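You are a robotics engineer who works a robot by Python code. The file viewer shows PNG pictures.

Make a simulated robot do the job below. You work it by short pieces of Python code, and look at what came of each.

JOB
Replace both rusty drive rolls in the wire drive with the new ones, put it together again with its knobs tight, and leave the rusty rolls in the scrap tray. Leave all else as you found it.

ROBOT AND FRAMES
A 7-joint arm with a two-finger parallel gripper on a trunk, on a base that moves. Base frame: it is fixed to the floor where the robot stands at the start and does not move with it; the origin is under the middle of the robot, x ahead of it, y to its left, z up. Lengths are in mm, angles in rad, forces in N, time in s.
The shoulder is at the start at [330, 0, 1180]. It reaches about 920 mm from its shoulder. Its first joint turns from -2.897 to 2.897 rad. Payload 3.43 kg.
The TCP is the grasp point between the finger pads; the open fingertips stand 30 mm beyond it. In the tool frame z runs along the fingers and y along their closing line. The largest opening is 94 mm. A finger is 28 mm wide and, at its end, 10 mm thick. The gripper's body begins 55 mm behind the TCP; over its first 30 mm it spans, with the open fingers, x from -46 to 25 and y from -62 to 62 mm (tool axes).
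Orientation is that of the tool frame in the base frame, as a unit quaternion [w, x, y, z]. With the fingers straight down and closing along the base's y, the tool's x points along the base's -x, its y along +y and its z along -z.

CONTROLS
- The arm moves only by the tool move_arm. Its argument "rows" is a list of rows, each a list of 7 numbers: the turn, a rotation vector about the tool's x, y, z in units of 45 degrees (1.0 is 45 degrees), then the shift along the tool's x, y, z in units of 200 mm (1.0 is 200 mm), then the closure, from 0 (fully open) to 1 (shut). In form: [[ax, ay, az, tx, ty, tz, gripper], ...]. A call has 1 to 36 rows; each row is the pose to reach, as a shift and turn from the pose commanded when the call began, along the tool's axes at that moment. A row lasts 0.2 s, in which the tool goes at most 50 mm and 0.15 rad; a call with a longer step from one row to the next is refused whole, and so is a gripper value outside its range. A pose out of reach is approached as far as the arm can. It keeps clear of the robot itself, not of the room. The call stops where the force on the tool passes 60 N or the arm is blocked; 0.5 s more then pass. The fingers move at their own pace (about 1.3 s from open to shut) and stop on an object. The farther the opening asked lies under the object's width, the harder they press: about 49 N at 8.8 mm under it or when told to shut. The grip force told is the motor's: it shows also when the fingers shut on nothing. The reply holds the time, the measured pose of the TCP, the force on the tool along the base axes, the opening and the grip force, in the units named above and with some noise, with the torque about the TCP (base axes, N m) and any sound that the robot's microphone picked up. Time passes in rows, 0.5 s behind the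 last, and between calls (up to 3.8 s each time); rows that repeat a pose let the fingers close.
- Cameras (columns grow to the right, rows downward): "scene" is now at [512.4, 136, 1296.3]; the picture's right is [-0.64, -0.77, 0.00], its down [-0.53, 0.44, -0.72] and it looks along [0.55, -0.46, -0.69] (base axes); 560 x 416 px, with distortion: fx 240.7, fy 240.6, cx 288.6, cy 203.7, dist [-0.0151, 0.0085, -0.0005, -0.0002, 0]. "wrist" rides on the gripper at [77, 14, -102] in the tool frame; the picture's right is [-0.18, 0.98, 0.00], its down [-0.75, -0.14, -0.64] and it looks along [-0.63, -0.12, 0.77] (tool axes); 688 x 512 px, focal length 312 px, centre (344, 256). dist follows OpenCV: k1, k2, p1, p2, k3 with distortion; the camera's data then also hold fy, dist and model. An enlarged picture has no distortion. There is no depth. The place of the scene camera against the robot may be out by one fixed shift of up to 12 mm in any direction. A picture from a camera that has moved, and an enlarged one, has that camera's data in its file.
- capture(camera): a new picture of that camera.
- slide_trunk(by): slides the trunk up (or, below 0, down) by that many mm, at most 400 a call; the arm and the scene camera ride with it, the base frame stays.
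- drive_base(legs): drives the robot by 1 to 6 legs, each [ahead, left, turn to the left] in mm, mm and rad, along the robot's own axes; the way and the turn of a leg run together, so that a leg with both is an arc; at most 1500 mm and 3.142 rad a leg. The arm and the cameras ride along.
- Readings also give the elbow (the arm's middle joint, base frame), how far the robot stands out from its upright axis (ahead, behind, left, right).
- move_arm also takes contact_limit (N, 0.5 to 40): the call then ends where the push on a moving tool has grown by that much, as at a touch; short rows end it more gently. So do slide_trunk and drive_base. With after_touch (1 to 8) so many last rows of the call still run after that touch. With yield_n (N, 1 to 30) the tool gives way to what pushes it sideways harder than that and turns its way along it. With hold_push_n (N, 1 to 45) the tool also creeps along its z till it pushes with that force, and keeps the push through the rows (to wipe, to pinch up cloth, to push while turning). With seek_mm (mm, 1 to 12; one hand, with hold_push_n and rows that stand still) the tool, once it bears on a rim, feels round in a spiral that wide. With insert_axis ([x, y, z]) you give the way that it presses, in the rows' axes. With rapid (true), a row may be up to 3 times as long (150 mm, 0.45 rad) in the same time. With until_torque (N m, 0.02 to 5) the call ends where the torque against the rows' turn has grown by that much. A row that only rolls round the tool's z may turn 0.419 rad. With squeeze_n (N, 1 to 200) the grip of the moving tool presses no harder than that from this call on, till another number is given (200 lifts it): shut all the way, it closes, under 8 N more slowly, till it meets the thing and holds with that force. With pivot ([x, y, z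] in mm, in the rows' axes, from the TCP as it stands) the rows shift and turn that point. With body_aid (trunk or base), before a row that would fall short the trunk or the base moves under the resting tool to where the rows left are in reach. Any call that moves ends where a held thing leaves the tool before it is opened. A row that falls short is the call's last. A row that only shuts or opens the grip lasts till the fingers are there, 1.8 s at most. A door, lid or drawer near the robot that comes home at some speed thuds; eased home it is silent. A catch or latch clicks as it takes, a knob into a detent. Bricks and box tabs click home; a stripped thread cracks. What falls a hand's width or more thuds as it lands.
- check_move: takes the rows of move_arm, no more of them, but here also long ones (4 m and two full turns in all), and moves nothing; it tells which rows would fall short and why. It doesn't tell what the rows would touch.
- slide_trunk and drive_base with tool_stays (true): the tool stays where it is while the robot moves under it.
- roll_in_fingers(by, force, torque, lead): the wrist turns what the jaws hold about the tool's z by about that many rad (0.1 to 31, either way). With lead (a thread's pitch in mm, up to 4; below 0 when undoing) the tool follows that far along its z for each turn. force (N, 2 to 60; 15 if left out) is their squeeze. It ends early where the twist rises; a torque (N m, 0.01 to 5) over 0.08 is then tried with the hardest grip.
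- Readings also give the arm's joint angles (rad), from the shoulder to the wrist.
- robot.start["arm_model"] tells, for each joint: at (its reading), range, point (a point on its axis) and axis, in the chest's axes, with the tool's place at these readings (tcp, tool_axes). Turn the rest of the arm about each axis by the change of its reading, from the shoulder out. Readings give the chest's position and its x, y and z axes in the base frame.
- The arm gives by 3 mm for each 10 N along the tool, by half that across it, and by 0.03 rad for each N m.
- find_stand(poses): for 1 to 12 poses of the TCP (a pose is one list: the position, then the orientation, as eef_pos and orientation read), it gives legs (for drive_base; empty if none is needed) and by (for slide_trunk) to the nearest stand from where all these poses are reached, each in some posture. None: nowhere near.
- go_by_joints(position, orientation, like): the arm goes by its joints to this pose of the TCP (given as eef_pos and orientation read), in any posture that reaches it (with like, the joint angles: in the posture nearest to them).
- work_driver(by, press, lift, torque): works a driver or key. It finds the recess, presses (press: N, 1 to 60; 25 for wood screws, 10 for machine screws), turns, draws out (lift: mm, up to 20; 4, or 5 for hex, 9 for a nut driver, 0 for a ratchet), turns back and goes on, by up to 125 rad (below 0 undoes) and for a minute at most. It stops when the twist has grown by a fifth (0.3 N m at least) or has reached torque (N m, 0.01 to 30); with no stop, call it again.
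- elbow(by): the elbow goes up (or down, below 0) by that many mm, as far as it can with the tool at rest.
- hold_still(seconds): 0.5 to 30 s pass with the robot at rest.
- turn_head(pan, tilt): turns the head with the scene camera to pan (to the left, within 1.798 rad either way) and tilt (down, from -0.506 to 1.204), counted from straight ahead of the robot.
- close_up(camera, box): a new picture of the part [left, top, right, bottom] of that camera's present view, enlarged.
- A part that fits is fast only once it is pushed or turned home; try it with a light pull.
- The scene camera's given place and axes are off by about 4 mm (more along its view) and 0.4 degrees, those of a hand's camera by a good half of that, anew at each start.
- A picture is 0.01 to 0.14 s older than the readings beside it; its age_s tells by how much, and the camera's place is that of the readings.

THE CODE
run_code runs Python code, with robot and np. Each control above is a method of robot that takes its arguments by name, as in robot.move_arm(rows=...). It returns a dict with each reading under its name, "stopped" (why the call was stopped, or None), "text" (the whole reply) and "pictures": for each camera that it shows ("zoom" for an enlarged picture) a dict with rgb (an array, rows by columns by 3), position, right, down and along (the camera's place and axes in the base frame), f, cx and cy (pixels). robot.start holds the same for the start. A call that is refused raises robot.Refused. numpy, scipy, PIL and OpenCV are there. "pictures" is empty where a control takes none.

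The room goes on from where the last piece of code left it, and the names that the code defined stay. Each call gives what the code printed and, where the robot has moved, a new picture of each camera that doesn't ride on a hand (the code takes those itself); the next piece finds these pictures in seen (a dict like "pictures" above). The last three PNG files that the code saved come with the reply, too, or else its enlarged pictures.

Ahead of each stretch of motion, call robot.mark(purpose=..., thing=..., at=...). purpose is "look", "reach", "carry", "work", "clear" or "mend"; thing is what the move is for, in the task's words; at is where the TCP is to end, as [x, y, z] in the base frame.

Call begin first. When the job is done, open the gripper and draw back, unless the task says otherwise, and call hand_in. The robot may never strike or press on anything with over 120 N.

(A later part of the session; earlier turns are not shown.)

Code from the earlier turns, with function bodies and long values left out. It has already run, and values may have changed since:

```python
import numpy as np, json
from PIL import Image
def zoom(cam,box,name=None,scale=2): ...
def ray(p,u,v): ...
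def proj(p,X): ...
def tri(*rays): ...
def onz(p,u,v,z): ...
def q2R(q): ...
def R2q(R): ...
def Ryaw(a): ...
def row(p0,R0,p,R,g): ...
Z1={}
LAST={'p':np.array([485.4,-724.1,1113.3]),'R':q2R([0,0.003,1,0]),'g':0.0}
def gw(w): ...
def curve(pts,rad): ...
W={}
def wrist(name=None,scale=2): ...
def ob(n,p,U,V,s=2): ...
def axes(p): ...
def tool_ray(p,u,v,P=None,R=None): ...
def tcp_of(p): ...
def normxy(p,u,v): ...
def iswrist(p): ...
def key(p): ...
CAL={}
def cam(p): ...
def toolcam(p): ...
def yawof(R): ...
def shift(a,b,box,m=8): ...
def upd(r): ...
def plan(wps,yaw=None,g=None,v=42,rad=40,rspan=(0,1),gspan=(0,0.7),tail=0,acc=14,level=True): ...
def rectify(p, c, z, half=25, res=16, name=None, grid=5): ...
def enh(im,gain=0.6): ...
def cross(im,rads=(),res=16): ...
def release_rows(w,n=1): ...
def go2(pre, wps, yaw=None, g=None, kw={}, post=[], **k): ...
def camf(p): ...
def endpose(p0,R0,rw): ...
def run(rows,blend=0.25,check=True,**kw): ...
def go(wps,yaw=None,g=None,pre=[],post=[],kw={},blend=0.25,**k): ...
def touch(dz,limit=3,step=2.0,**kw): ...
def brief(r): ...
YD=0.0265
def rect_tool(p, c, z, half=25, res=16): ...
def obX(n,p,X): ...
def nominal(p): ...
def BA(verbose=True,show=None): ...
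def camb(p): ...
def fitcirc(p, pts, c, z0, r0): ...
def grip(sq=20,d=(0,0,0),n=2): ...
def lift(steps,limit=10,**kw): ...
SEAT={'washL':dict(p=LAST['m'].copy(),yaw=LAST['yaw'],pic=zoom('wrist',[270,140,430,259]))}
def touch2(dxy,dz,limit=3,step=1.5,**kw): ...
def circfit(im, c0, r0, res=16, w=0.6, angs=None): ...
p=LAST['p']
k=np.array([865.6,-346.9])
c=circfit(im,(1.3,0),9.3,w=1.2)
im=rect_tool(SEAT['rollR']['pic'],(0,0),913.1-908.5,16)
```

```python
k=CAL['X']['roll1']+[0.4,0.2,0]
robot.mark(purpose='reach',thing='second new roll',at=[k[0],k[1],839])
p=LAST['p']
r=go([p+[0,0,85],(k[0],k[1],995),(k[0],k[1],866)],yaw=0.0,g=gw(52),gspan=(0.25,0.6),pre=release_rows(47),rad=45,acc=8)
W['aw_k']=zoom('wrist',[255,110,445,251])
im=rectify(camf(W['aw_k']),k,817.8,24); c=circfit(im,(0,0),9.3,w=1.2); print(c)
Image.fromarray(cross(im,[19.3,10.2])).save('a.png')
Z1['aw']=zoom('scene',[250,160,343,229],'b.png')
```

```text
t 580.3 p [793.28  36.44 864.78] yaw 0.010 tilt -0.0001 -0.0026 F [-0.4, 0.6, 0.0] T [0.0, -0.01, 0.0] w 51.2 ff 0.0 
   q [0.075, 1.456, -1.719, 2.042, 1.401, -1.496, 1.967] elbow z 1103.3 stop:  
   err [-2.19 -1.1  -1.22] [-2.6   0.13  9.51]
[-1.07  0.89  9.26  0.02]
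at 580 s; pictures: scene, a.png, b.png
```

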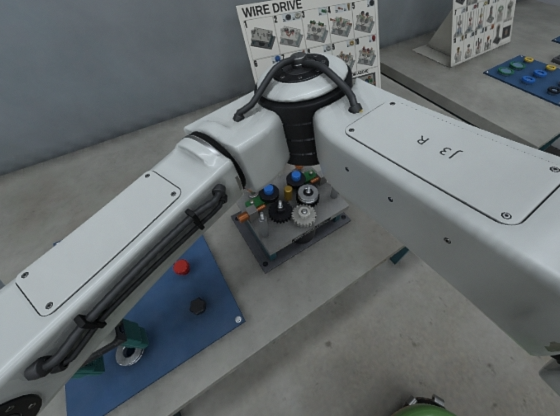

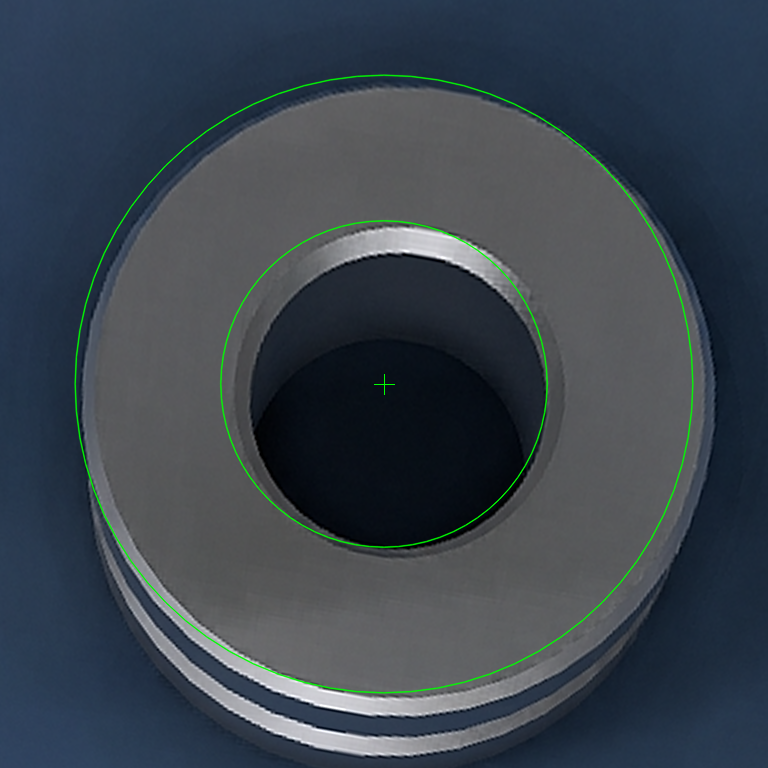

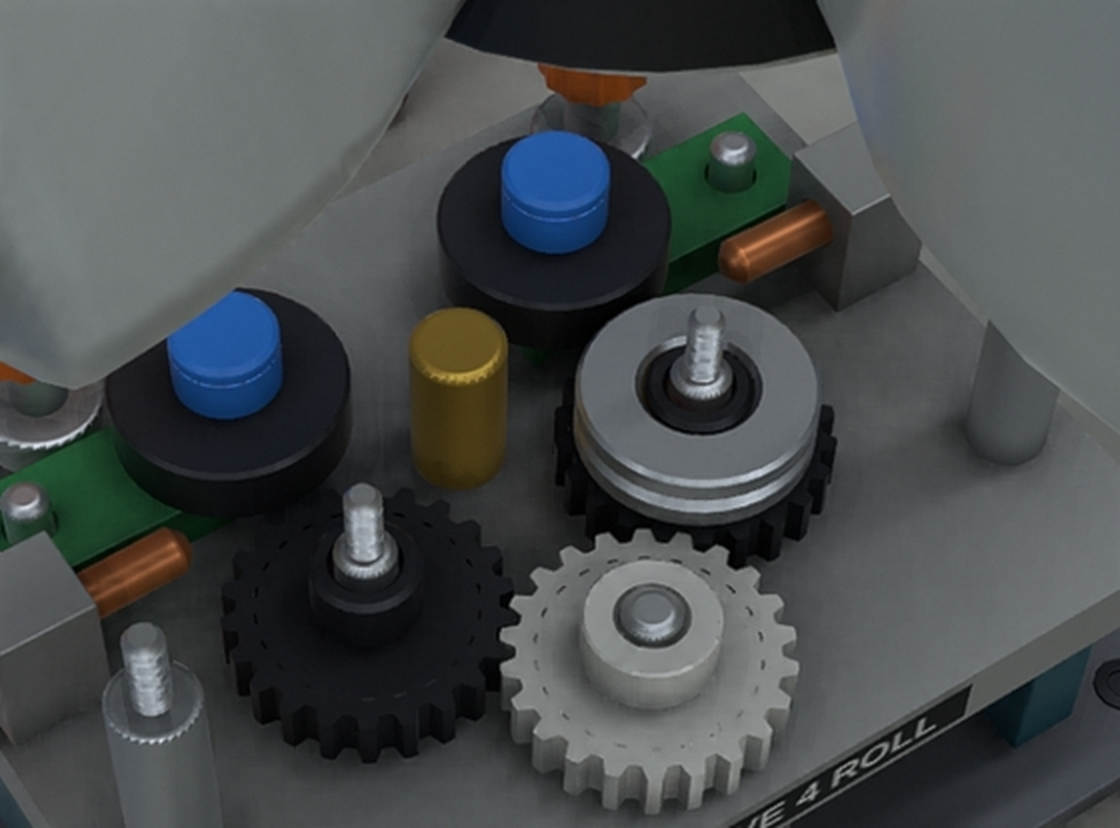

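```python
r=go([(795.6,37.0,855),(795.6,37.0,839.0)],yaw=0.0,g=gw(48),v=5,acc=4,rad=5,kw=dict(contact_limit=3))
W['ax_k']=zoom('wrist',[255,140,445,281])
im=rect_tool(W['ax_k'],(0,0),21,24); c=circfit(im,(0.8,0),9.3,w=1.2); print(c)
Image.fromarray(cross(im,[19.3,10.2])).save('a.png')
```

```text
t 582.1 p [793.76  36.92 839.24] yaw 0.002 tilt 0.0002 -0.0022 F [-0.7, -0.4, 0.3] T [0.04, -0.01, 0.03] w 48.8 ff 0.0 
   q [0.072, 1.412, -1.761, 2.018, 1.346, -1.473, 1.967] elbow z 1087.3 stop:  
   err [-1.84 -0.08  0.24] [-2.24 -0.17  1.9 ]
[-0.46 -0.41  9.27  0.02]
at 582 s; pictures: scene, a.png
```

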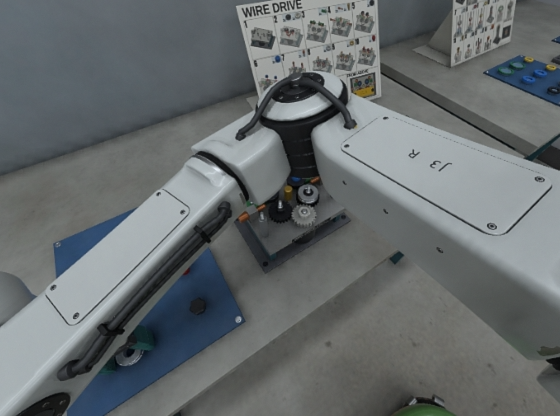

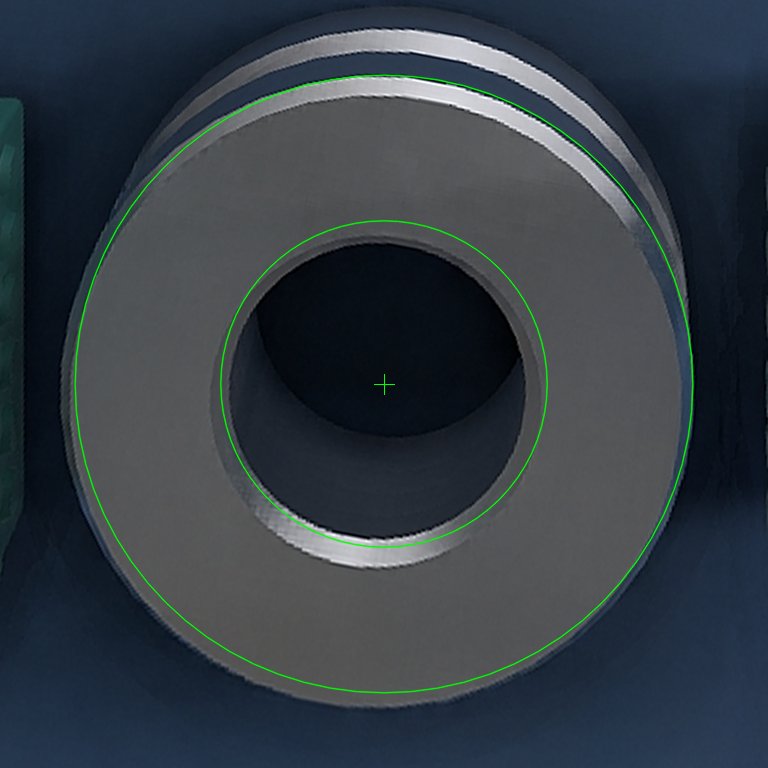

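```python
LAST['p']=LAST['p']+[-0.9,0,0]
r=grip(25,(1.2,-0.4,0),n=3)
robot.mark(purpose='carry',thing='second new roll',at=[863.6,-282.8,913])
p=LAST['p']; k=np.array([863.6,-282.9])
r=go([p+[0,0,155],(k[0],k[1],995),(k[0],k[1],947)],yaw=YD-0.04,rad=45,acc=8)
W['ay_k']=zoom('wrist',[255,140,445,281])
im=rect_tool(W['ay_k'],(0,0),21,24); c=circfit(im,(0.8,0),9.3,w=1.2); print(c)
Image.fromarray(np.hstack([cross(im,[19.3,10.2]),cross(enh(rect_tool(W['ay_k'],(0,0),LAST['m'][2]-908.5,24)),[2.0])])).save('a.png')
```

```text
t 584.4 p [794.8   37.68 839.56] yaw 0.002 tilt 0.0010 -0.0030 F [-2.0, 0.0, 3.9] T [0.01, 0.04, 0.02] w 38.9 ff 24.3 
   q [0.072, 1.412, -1.759, 2.014, 1.346, -1.475, 1.962] elbow z 1087.3 stop:  {'mean force': [-0.55, -0.13, 1.38]}
   err [-0.64  1.1   0.5 ] [-2.4  -0.93  1.59]
t 588.3 p [ 864.32 -283.63  944.59] yaw -0.006 tilt 0.0024 0.0025 F [-0.2, -0.6, -0.3] T [0.02, 0.0, -0.02] w 38.9 ff 24.5 
   q [0.941, 1.499, -1.538, 2.346, 1.541, -1.641, 1.403] elbow z 1129.7 stop:  
   err [ 0.72 -0.73 -2.41] [ 2.45 -2.43  7.87]
[0.81 0.2  9.26 0.01]
at 588 s; pictures: scene, a.png
```

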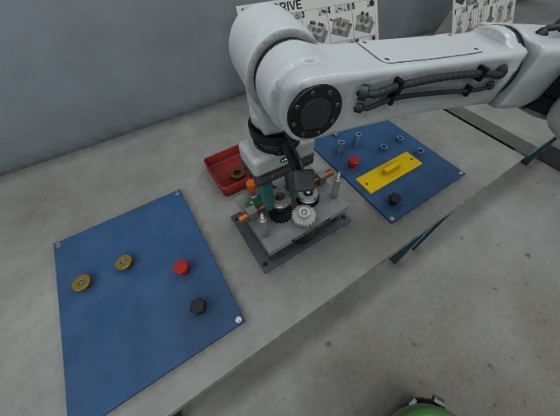

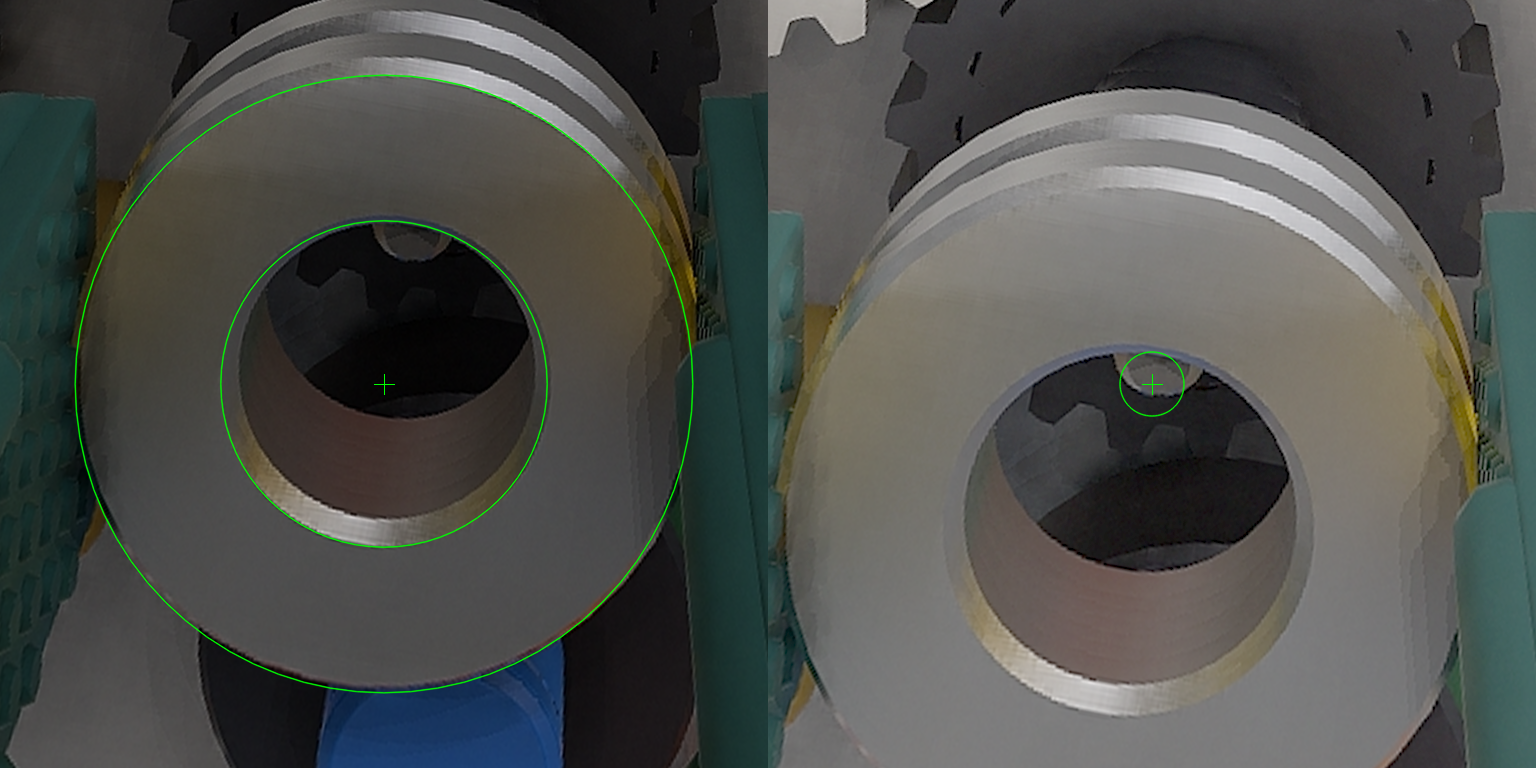

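```python
r=go([(863.0,-283.0,940),(863.0,-283.0,928.3)],yaw=YD-0.04,v=5,acc=4,rad=5,kw=dict(contact_limit=3))
W['az_k']=zoom('wrist',[255,140,445,281])
im=rect_tool(W['az_k'],(0,0),LAST['m'][2]-908.5,16); print(circfit(im,(0.2,0),2.0,w=0.9))
Image.fromarray(cross(enh(im),[2.0])).save('a.png')
```

```text
t 589.7 p [ 862.62 -283.08  927.08] yaw -0.014 tilt 0.0013 0.0029 F [0.1, 0.1, -0.1] T [-0.02, -0.01, 0.02] w 38.9 ff 24.5 
   q [0.944, 1.471, -1.581, 2.346, 1.491, -1.628, 1.41] elbow z 1114.3 stop:  
   err [-0.38 -0.08 -1.22] [ 2.88 -1.29 -0.97]
[-0.53  0.    2.    0.03]
at 590 s; pictures: scene, a.png
```

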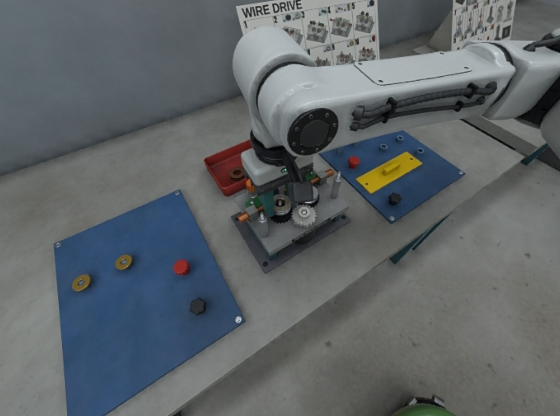

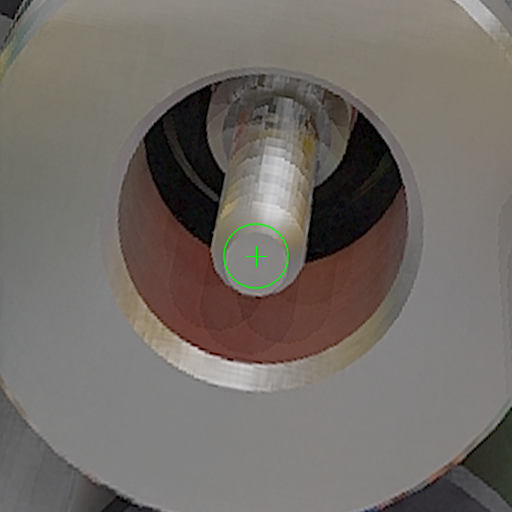

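```python
r=touch2((0.4,0),19,limit=6,step=1.6)
W['ba_k']=zoom('wrist',[255,140,445,281])
Image.fromarray(np.hstack([cross(enh(rect_tool(W['ba_k'],(0,0),21,24)),[10.2]),cross(enh(rect_tool(SEAT['rollL']['pic'],(0,0),21,24)),[10.2])])).save('a.png')
```

```text
t 592.7 p [ 863.57 -283.04  913.83] yaw -0.015 tilt 0.0022 0.0038 F [-0.2, 0.8, -0.4] T [0.0, 0.03, -0.03] w 38.9 ff 24.9 
   q [0.946, 1.452, -1.613, 2.342, 1.456, -1.621, 1.405] elbow z 1104.0 stop: stopped in row 12: the force on the tool changed by as much as was asked; the commanded pose now lies on the row's line, as far along as the tool got
at 593 s; pictures: scene, a.png
```

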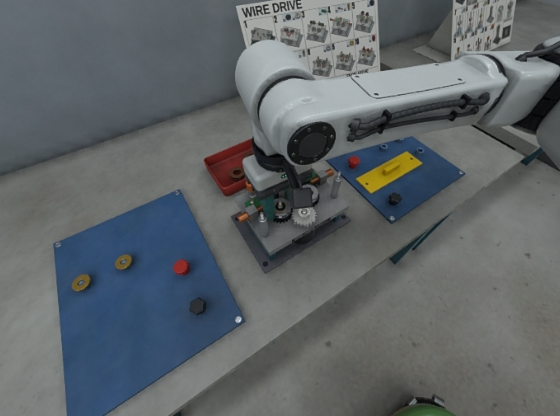

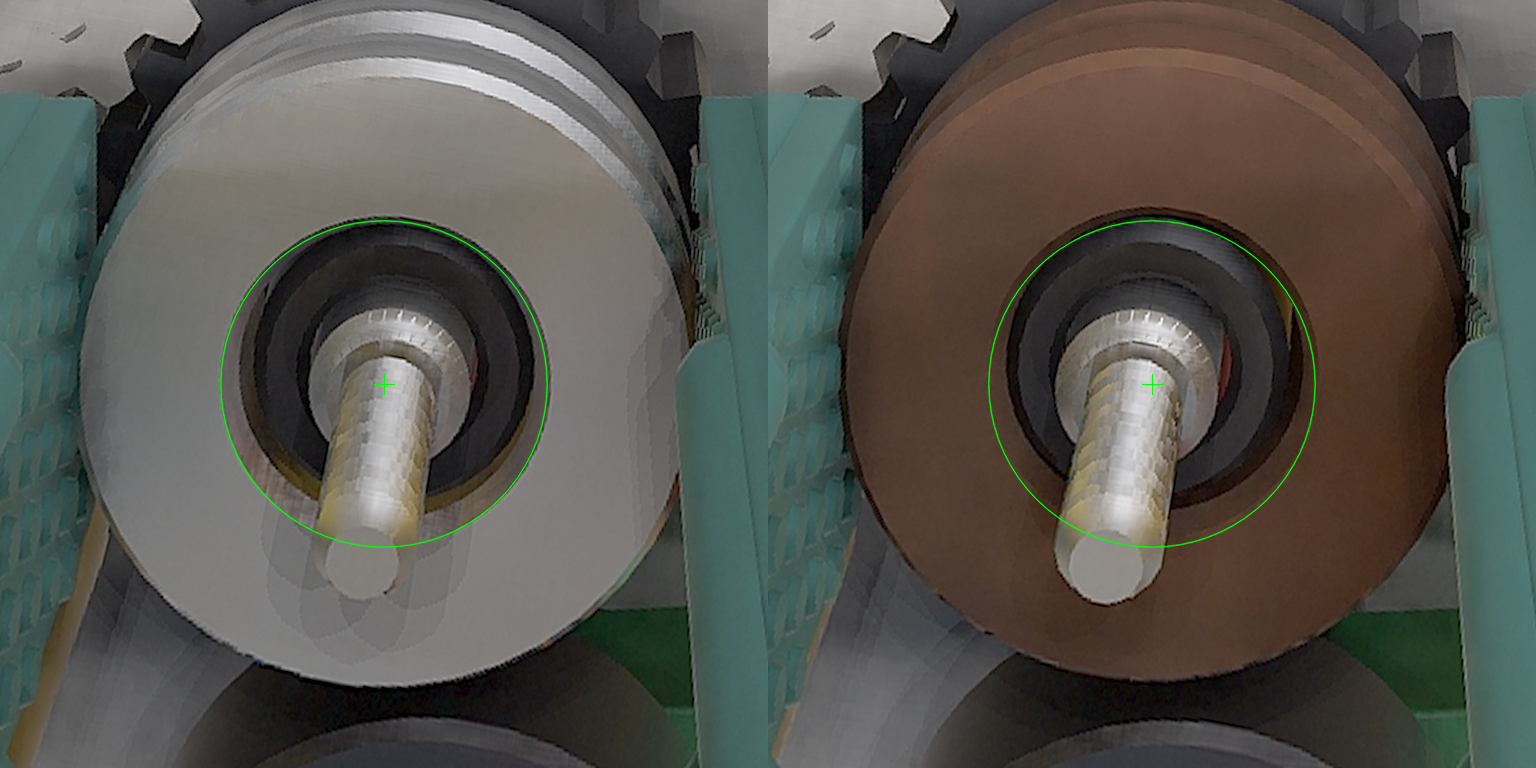

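```python
k=np.array([956.3,17.4])
robot.mark(purpose='reach',thing='right washer',at=[k[0],k[1],844])
p=LAST['p']
r=go([p+[0,0,85],(k[0],k[1],995),(k[0],k[1],856)],yaw=0.0,g=gw(38),gspan=(0.25,0.6),pre=release_rows(47),rad=45,acc=8)
def washer_in_tool(p,z0):
    # centre and depth of the washer's top from the size of its hole's rim
    c=circfit(rect_tool(p,(0,0),z0,22),(0,0),6.2,w=0.45,angs=None)
    return c
W['bb_k']=zoom('wrist',[270,130,430,249])
z0=LAST['m'][2]-816.8
Image.fromarray(cross(rect_tool(W['bb_k'],(0,0),z0,22),[14.6,6.25])).save('a.png')
Z1['bb']=zoom('scene',[250,160,343,229],'b.png')
```

```text
t 597.0 p [956.97  18.11 854.94] yaw 0.000 tilt 0.0004 0.0001 F [0.3, 0.3, 1.1] T [0.0, 0.01, -0.01] w 38.0 ff 0.0 
   q [0.065, 1.412, -1.646, 1.545, 1.414, -1.492, 1.485] elbow z 1088.3 stop:  
   err [ 0.67  0.71 -1.06] [ 0.05 -0.41  0.18]
at 597 s; pictures: scene, a.png, b.png
```

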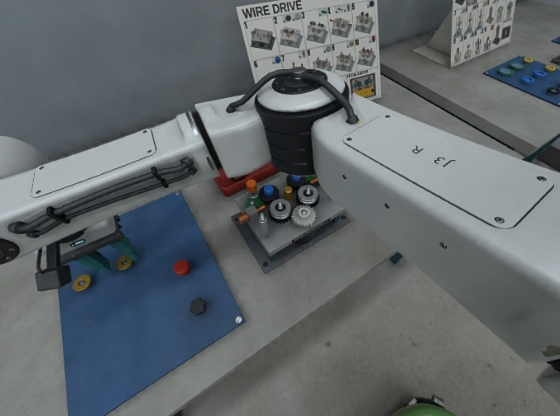

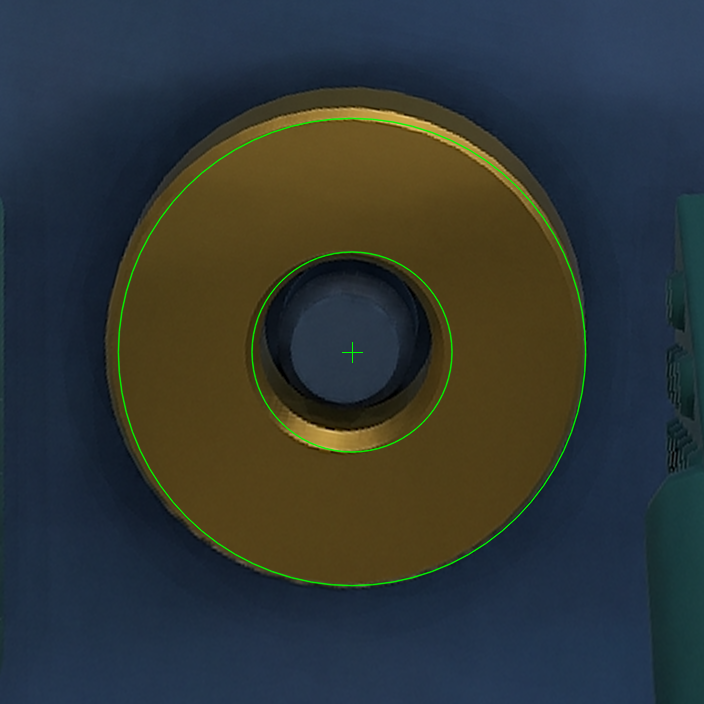

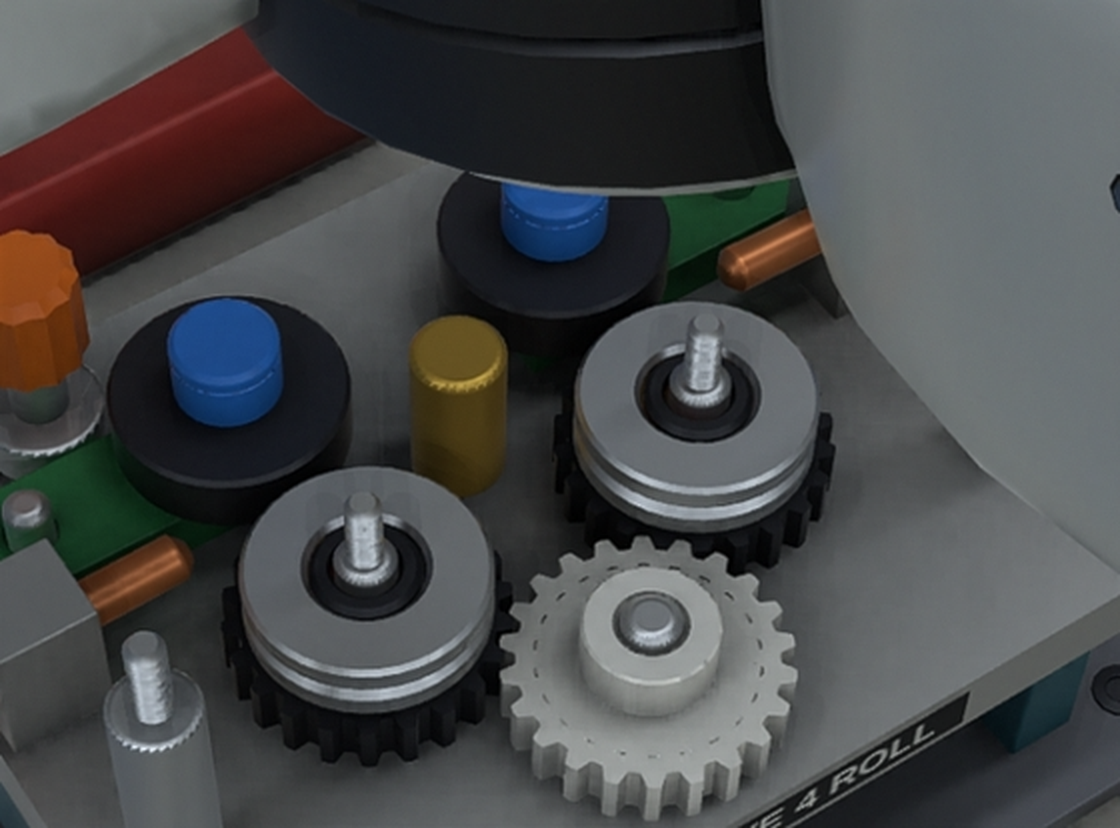

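```python
r=go([(956.4,17.2,844.4)],yaw=0.0,v=4,acc=3,kw=dict(contact_limit=3))
W['bc_k']=zoom('wrist',[270,140,430,259])
im=rect_tool(W['bc_k'],(0,0),27.3,22); c=circfit(im,(0.2,-0.2),6.22,w=0.4); print(c,circfit(im,c[:2],14.55,w=0.25),circfit(rect_tool(W['z_k'],(0,0),27.3,22),(0.7,0),14.55,w=0.25))
Image.fromarray(cross(im,[14.6,6.25])).save('a.png')
```

```text
t 598.3 p [955.01  18.1  842.67] yaw 0.001 tilt 0.0007 0.0004 F [-1.0, -1.0, -0.7] T [0.02, 0.03, -0.02] w 38.0 ff 0.1 
   q [0.065, 1.393, -1.656, 1.534, 1.395, -1.48, 1.48] elbow z 1082.5 stop:  
   err [-1.39  0.9  -1.73] [ 0.42 -0.71  0.96]
[-0.01 -0.17  6.26  0.12] [-0.23 -0.07 14.54  0.09] [ 0.64 -0.02 14.62  0.04]
at 598 s; pictures: scene, a.png
```

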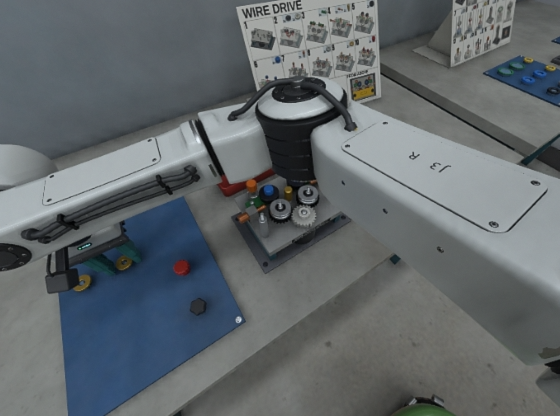

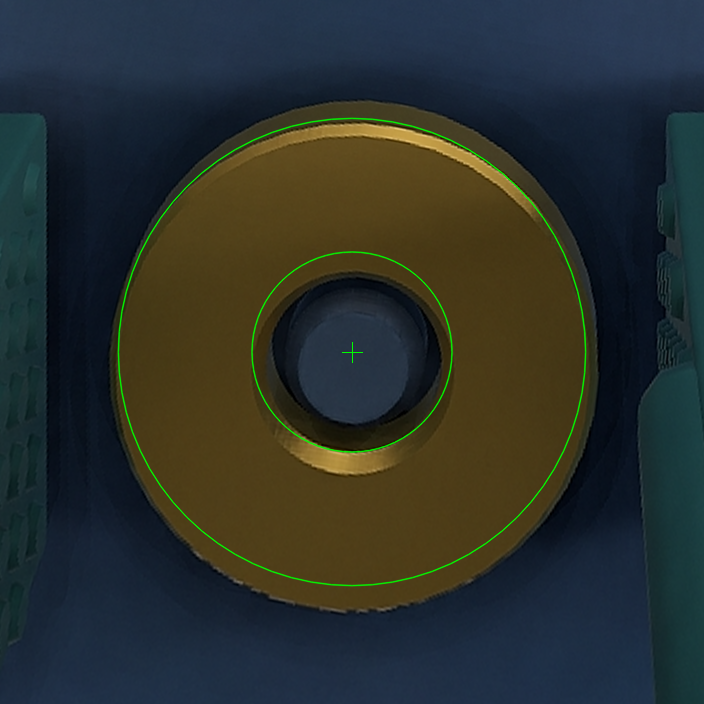

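```python
for nm,c0 in (('bc_k',(-1.3,0.1)),('z_k',(0.7,0)),('af_k',(0.9,0))):
    im=rect_tool(W[nm],(0,0),27.3,22,res=24)
    print(nm,circfit(im,c0,6.28,res=24,w=0.25),circfit(im,c0,14.6,res=24,w=0.25,angs=list(range(-50,51,3))+list(range(130,231,3))))
```

```text
bc_k [-1.31  0.06  6.33  0.01] [-1.32  0.05 14.81  0.02]
z_k [ 0.74 -0.08  6.22  0.01] [ 0.62 -0.06 14.65  0.02]
af_k [0.95 0.06 6.2  0.01] [ 0.85  0.07 14.59  0.03]
at 598 s; pictures: none, as the robot has not moved
```

```python
LAST['p']=LAST['p']+[-0.3,0.2,-0.7]
r=grip(20,(0.2,0,1.8),n=3)
robot.mark(purpose='carry',thing='right washer',at=[865.3,-347,923])
p=LAST['p']; k=np.array([865.3,-347.0])
r=go([p+[0,0,150],(k[0],k[1],995),(k[0],k[1],945)],yaw=YD+0.04,rad=45,acc=8)
W['bd_k']=zoom('wrist',[270,130,430,249])
im=rect_tool(W['bd_k'],(0,0),27.3,22)
Image.fromarray(np.hstack([cross(im,[14.6,6.25]),cross(enh(rect_tool(W['bd_k'],(0,0),LAST['m'][2]-908.5,22)),[2.0])])).save('a.png')
print(circfit(im,(0,0),6.22,w=0.4))
```

```text
t 600.0 p [956.09  17.62 843.84] yaw 0.002 tilt -0.0019 -0.0008 F [0.7, 0.9, 0.2] T [-0.04, 0.0, 0.03] w 28.8 ff 18.6 
   q [0.066, 1.395, -1.653, 1.538, 1.398, -1.485, 1.48] elbow z 1084.9 stop:  {'mean force': [0.12, 0.25, 0.37]}
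   err [ 0.13 -0.   -1.22] [-0.92  2.09  1.45]
t 604.0 p [ 865.7  -347.6   946.23] yaw 0.072 tilt 0.0000 -0.0012 F [-0.5, 0.8, -0.4] T [-0.01, 0.0, 0.03] w 28.8 ff 18.4 
   q [1.091, 1.478, -1.515, 2.335, 1.543, -1.676, 1.164] elbow z 1116.5 stop:  
   err [ 0.4  -0.6   1.23] [-1.18 -0.02  5.41]
[-0.   -0.    6.18  0.02]
at 604 s; pictures: scene, a.png
```

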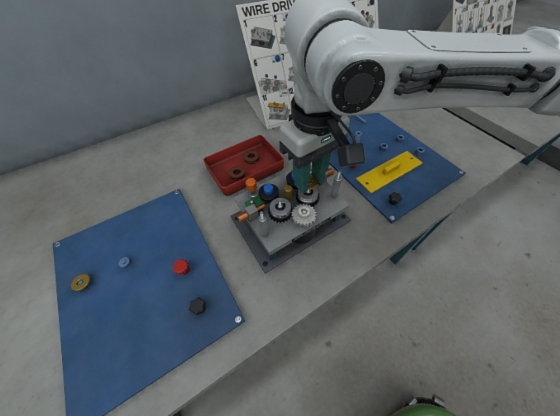

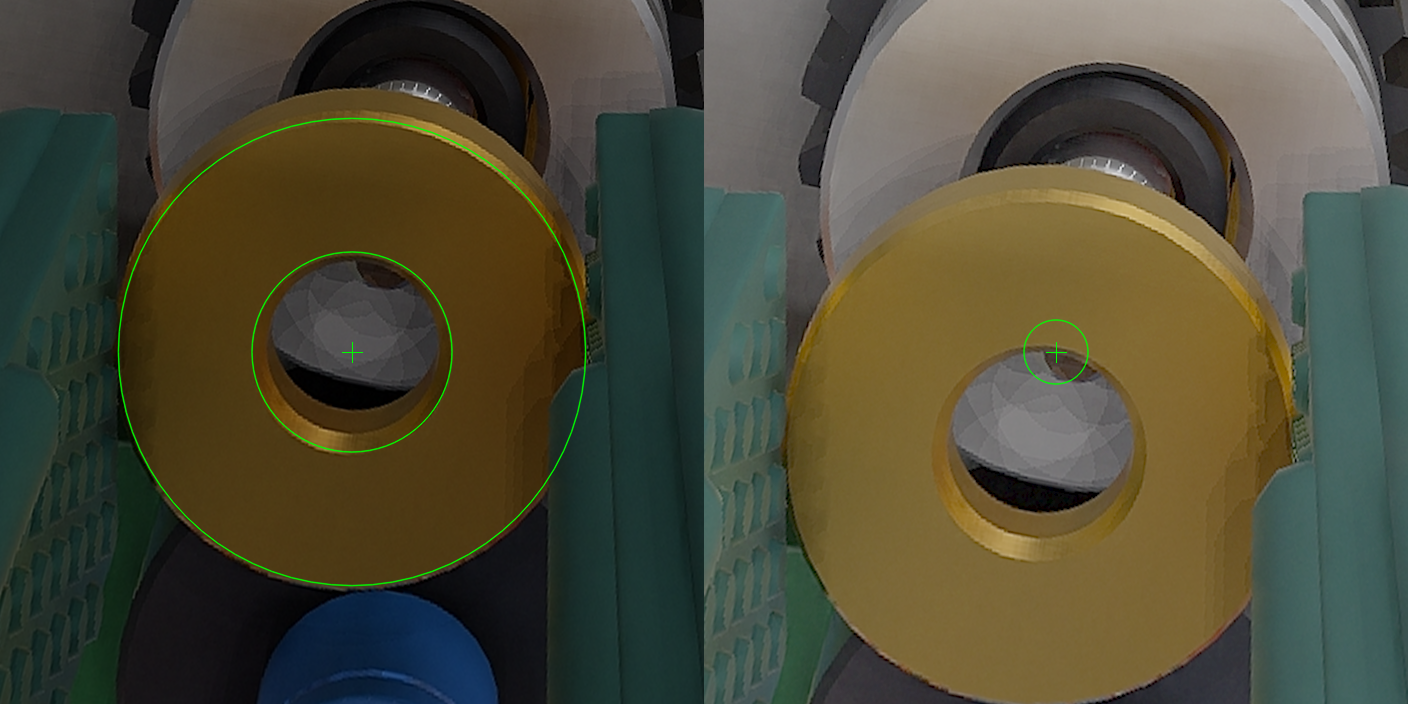

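```python
r=go([(865.2,-346.0,943.5),(865.2,-346.0,931)],yaw=YD+0.04,v=4,acc=3,rad=2,kw=dict(contact_limit=3))
W['be_k']=zoom('wrist',[270,140,430,259])
im=rect_tool(W['be_k'],(0,0),LAST['m'][2]-908.5,16); print(circfit(im,(0.0,0),2.0,w=0.9))
Image.fromarray(cross(enh(im),[2.0])).save('a.png')
```

```text
t 605.4 p [ 866.19 -347.58  932.33] yaw 0.071 tilt -0.0013 -0.0010 F [-0.7, 0.2, 0.0] T [0.01, 0.01, 0.03] w 28.8 ff 18.4 
   q [1.093, 1.457, -1.55, 2.335, 1.504, -1.665, 1.162] elbow z 1109.3 stop:  
   err [ 0.99 -1.58  1.33] [-1.01  1.35  4.95]
[-0.17  0.35  2.02  0.02]
at 605 s; pictures: scene, a.png
```

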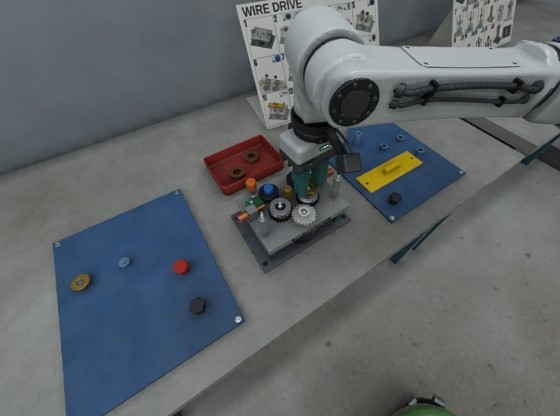

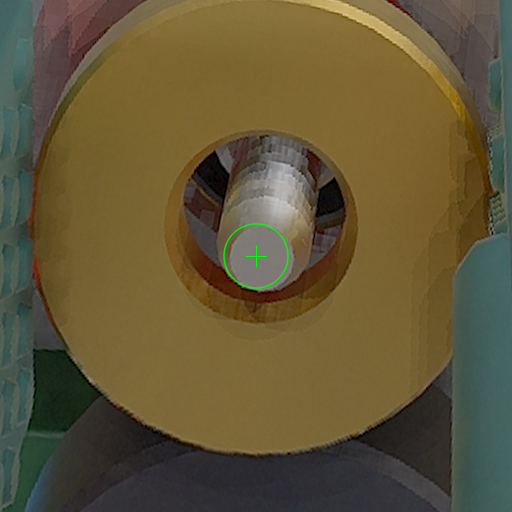

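```python
r=touch2((0,0.3),13,limit=3.5,step=1.2)
W['bf_k']=zoom('wrist',[270,140,430,259])
Image.fromarray(np.hstack([cross(rect_tool(W['bf_k'],(0,0),27.3,22),[6.25]),cross(rect_tool(SEAT['washR']['pic'],(0,0),27.3,22),[6.25])])).save('a.png')
```

```text
t 607.9 p [ 865.05 -346.62  923.16] yaw 0.071 tilt 0.0002 -0.0012 F [-0.3, -0.2, 1.3] T [-0.01, -0.02, -0.02] w 28.8 ff 17.8 
   q [1.094, 1.449, -1.583, 2.334, 1.475, -1.648, 1.161] elbow z 1106.1 stop: stopped in row 10: the force on the tool changed by as much as was asked; the commanded pose now lies on the row's line, as far along as the tool got
at 608 s; pictures: scene, a.png
```

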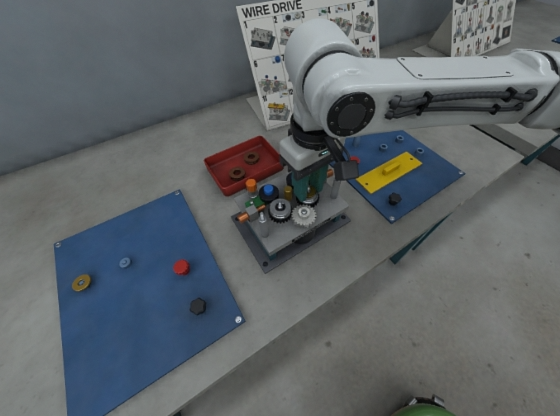

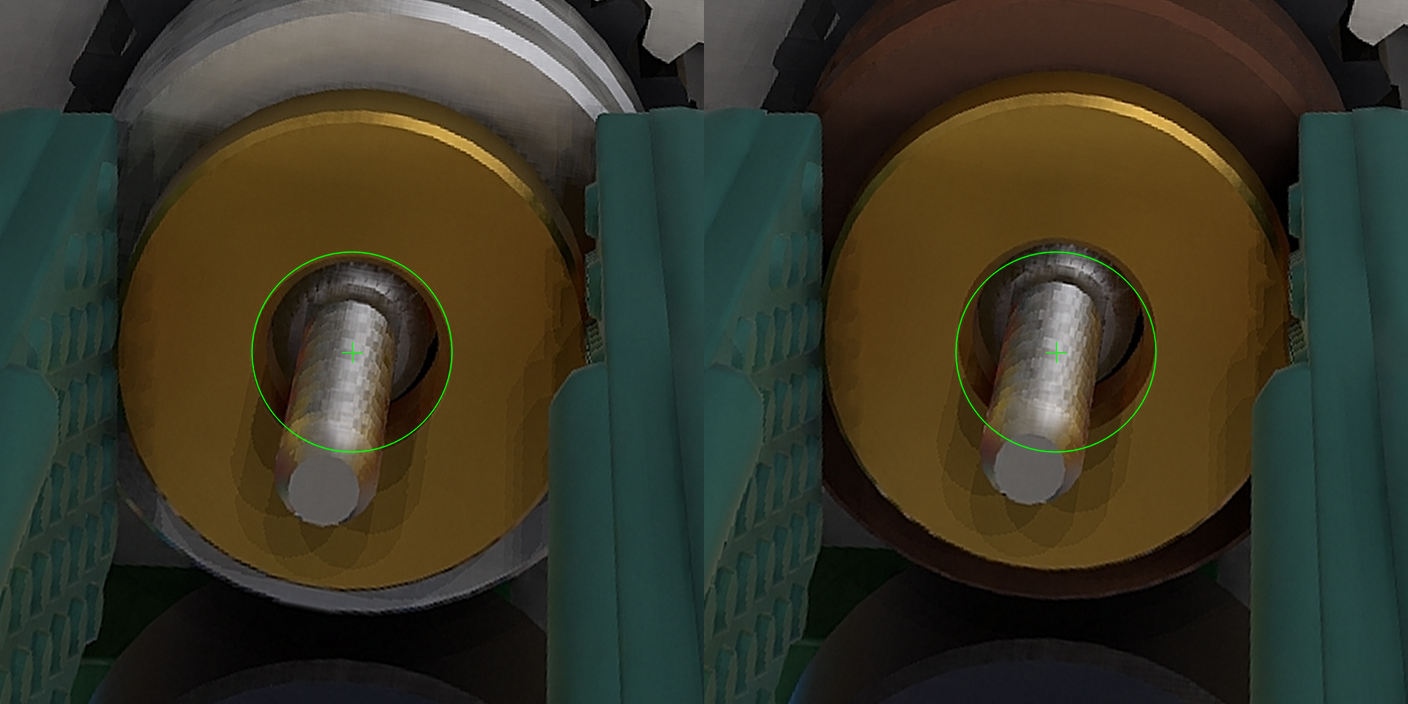

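```python
k=np.array([954.2,92.5])
robot.mark(purpose='reach',thing='left washer',at=[k[0],k[1],844.5])
p=LAST['p']
r=go([p+[0,0,75],(k[0],k[1],995),(k[0],k[1],856)],yaw=0.0,pre=release_rows(38),rad=45,acc=8)
def find_washer(p,z0):
    # returns tool x,y and depth of the washer's top (depth from its size)
    best=None
    im=rect_tool(p,(0,0),z0,22,res=16)
    for a in (-2,-1,0,1,2):
        for b in (-1.5,-0.5,0.5,1.5):
            c=circfit(im,(a,b),6.22,w=0.7,angs=list(range(0,360,8)))
            if abs(c[2]-6.22)<0.22 and (best is None or c[3]<best[3]): best=c
    c2=circfit(im,best[:2],14.62*best[2]/6.21,w=0.25,angs=list(range(-50,51,3))+list(range(130,231,3)))
    s=0.5*(best[2]/6.21+c2[2]/14.62); o=toolcam(p)['position']
    X=np.array([(best[0]+c2[0])/2,(best[1]+c2[1])/2,z0]); return o+(X-o)/s,best,c2
W['bg_k']=zoom('wrist',[270,130,430,249])
z0=LAST['m'][2]-817.0
print(z0,find_washer(W['bg_k'],z0)); print(find_washer(W['z_k'],27.3)[0],find_washer(W['bd_k'],27.3)[0],find_washer(W['bb_k'],38.1)[0],find_washer(W['bc_k'],27.3)[0])
Image.fromarray(cross(rect_tool(W['bg_k'],(0,0),z0,22),[14.6,6.25])).save('a.png')
```

```text
t 613.1 p [958.23  92.4  854.51] yaw -0.007 tilt -0.0061 -0.0009 F [-0.1, -0.2, 0.3] T [0.04, 0.03, -0.02] w 38.0 ff 0.0 
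   q [-0.157, 1.412, -1.613, 1.278, 1.435, -1.485, 1.447] elbow z 1096.5 stop:  
   err [ 4.03 -0.1  -1.49] [-0.87  6.14 -7.  ]
37.50634646155254 (array([ 2.75, -0.59, 34.92]), array([ 1.38, -0.96,  6.33,  0.15]), array([ 1.36, -0.72, 14.89,  0.08]))
[ 0.8  -0.05 27.1 ] [-0.11  0.01 27.06] [-0.02 -0.45 38.06] [-0.13  0.24 25.31]
at 613 s; pictures: scene, a.png
```

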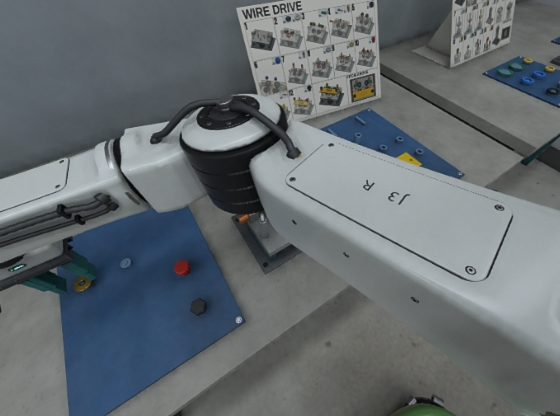

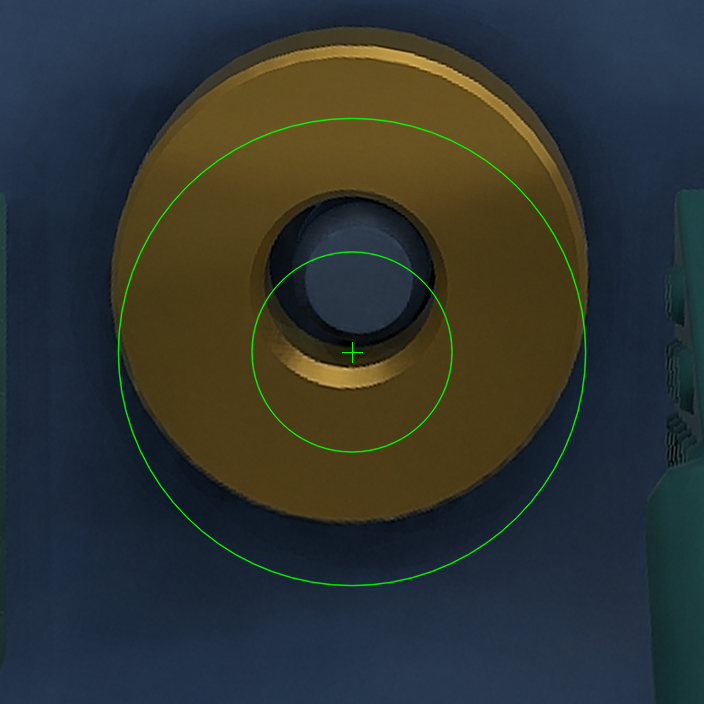

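```python
def find_washer(p,z0,c0=(0,0)):
    best=None
    im=rect_tool(p,(0,0),z0,22,res=16)
    for a in (-1,0,1):
        for b in (-0.8,0,0.8):
            c=circfit(im,(c0[0]+a,c0[1]+b),6.22,w=0.7,angs=list(range(0,360,8)))
            if abs(c[2]-6.22)<0.22 and (best is None or c[3]<best[3]): best=c
    c2=circfit(im,best[:2],14.62*best[2]/6.21,w=0.25,angs=list(range(-50,51,3))+list(range(130,231,3)))
    s=0.5*(best[2]/6.21+c2[2]/14.62); o=toolcam(p)['position']
    X=np.array([(best[0]+c2[0])/2,(best[1]+c2[1])/2,z0]); return o+(X-o)/s,round(best[3],3),round(c2[3],3)
X,e1,e2=find_washer(W['bg_k'],z0,(3.9,-0.2)); print(X,e1,e2)
def rebase():
    LAST['p']=LAST['m'].copy(); LAST['R']=LAST['mR']; y=yawof(LAST['R']); LAST['yaw']=y+2*np.pi*np.round((LAST['yaw']-y)/(2*np.pi))
rebase()
tgt=LAST['p']+LAST['R'].apply(X)+[0,0,27.1]; print(tgt)
r=go([tgt+[0,0,6],tgt],yaw=0.0,v=4,acc=3,rad=3,kw=dict(contact_limit=3),blend=0.5)
W['bh_k']=zoom('wrist',[270,140,430,259]); X,e1,e2=find_washer(W['bh_k'],27.3); print(X,e1,e2)
Image.fromarray(cross(rect_tool(W['bh_k'],(0,0),27.3,22),[14.6,6.25])).save('a.png')
```

```text
[ 3.43 -0.31 38.48] 0.017 0.014
[954.55  92.08 843.15]
t 614.2 p [951.95  91.9  843.8 ] yaw 0.003 tilt 0.0073 0.0028 F [0.1, -0.4, -0.1] T [0.02, 0.01, 0.0] w 38.0 ff 0.2 
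   q [-0.148, 1.391, -1.627, 1.309, 1.405, -1.468, 1.463] elbow z 1087.6 stop:  
   err [-2.61 -0.18  0.65] [ 2.76 -7.34  3.  ]
[ 2.09  0.3  24.31] 0.127 0.076
at 614 s; pictures: scene, a.png
```

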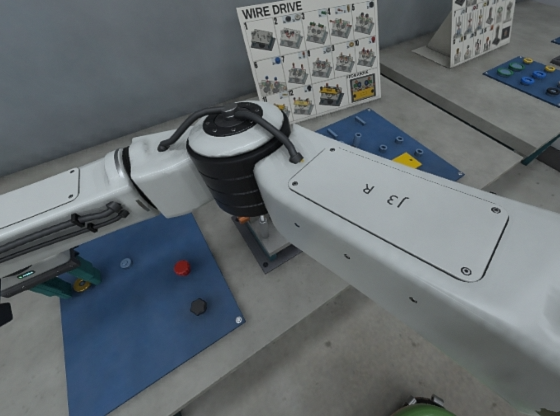

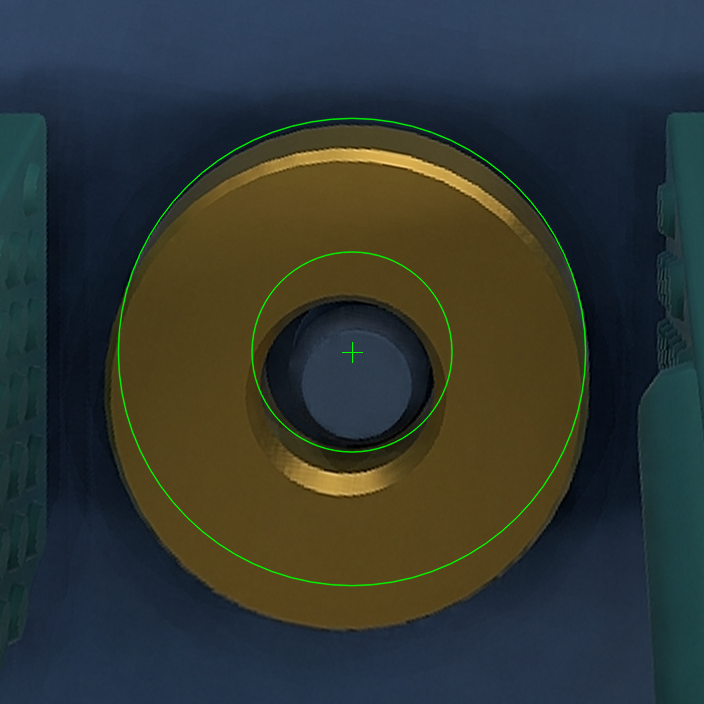

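```python
X,e1,e2=find_washer(W['bh_k'],27.3,(-2.7,-0.3)); print(X,e1,e2)
rebase()
tgt=LAST['p']+LAST['R'].apply(X)+[0,0,27.1]; print(tgt)
r=go([tgt],yaw=0.0,v=4,acc=3,post=[1.0,1.0,1.0],kw=dict(squeeze_n=20),blend=0.4)
W['bi_k']=zoom('wrist',[270,140,430,259]); X,e1,e2=find_washer(W['bi_k'],27.3); print(X,e1,e2)
Image.fromarray(cross(rect_tool(W['bi_k'],(0,0),27.3,22),[14.6,6.25])).save('a.png')
```

```text
[-2.25 -0.3  26.56] 0.014 0.014
[954.39  91.68 844.36]
t 615.9 p [955.89  91.92 843.  ] yaw 0.003 tilt -0.0058 -0.0027 F [-0.3, 0.4, 0.5] T [-0.02, 0.02, 0.04] w 29.1 ff 18.0 
   q [-0.159, 1.393, -1.62, 1.274, 1.419, -1.475, 1.44] elbow z 1086.5 stop:  {'mean force': [0.37, -0.31, -0.06]}
   err [ 1.5   0.23 -1.36] [-2.74  5.8   2.84]
[-1.44 -0.43 29.55] 0.057 0.043
at 616 s; pictures: scene, a.png
```

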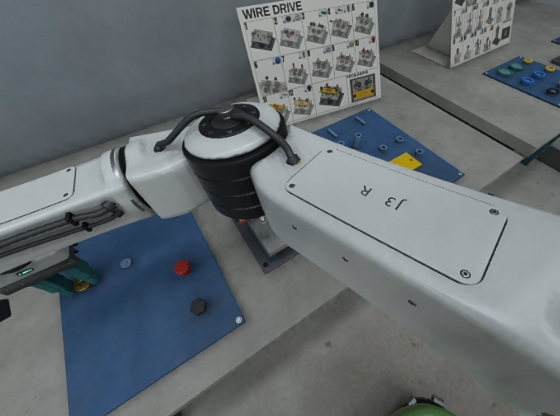

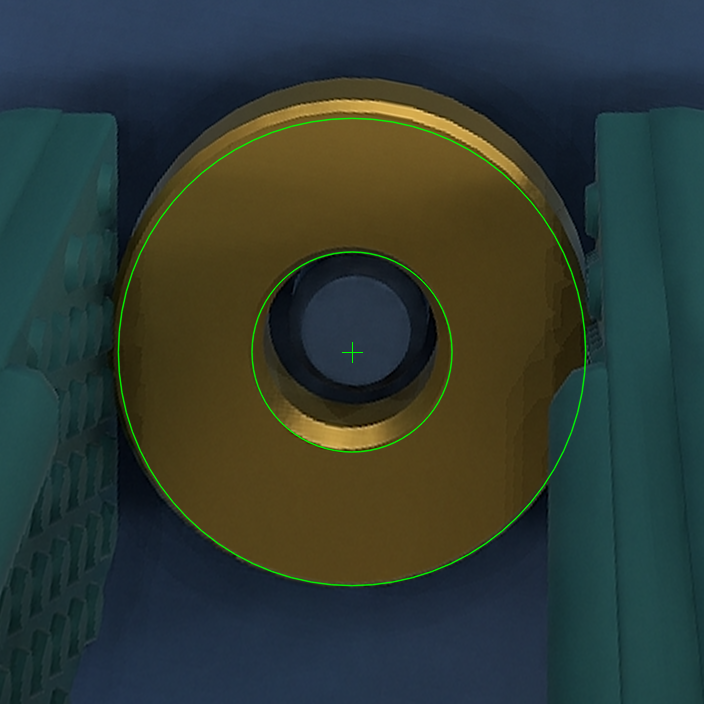

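```python
im=rect_tool(W['bi_k'],(0,0),27.3,22,res=24); print(circfit(im,(0.25,-0.15),6.3,res=24,w=0.25),circfit(im,(0.25,-0.15),14.75,res=24,w=0.25,angs=list(range(-50,51,3))+list(range(130,231,3))))
robot.mark(purpose='carry',thing='left washer',at=[864.2,-282.8,922.5])
p=LAST['p']; k=np.array([864.2,-282.8])
r=go([p+[0,0,150],(k[0],k[1],995),(k[0],k[1],943.5)],yaw=YD-0.04,rad=45,acc=7,tail=1)
W['bj_k']=zoom('wrist',[270,130,430,249])
Image.fromarray(np.hstack([cross(rect_tool(W['bj_k'],(0,0),26,22),[14.6,6.25]),cross(enh(rect_tool(W['bj_k'],(0,0),LAST['m'][2]-908.5,22)),[2.0])])).save('a.png')
```

```text
[ 0.25 -0.18  6.3   0.01] [ 0.22 -0.18 14.77  0.02]
t 620.2 p [ 864.62 -282.56  943.81] yaw -0.015 tilt -0.0024 -0.0025 F [0.1, 0.4, 0.1] T [0.03, -0.01, -0.01] w 29.1 ff 17.7 
   q [0.934, 1.48, -1.534, 2.34, 1.532, -1.663, 1.414] elbow z 1124.2 stop:  
   err [0.42 0.24 0.31] [-2.47  2.41 -1.9 ]
at 620 s; pictures: scene, a.png
```

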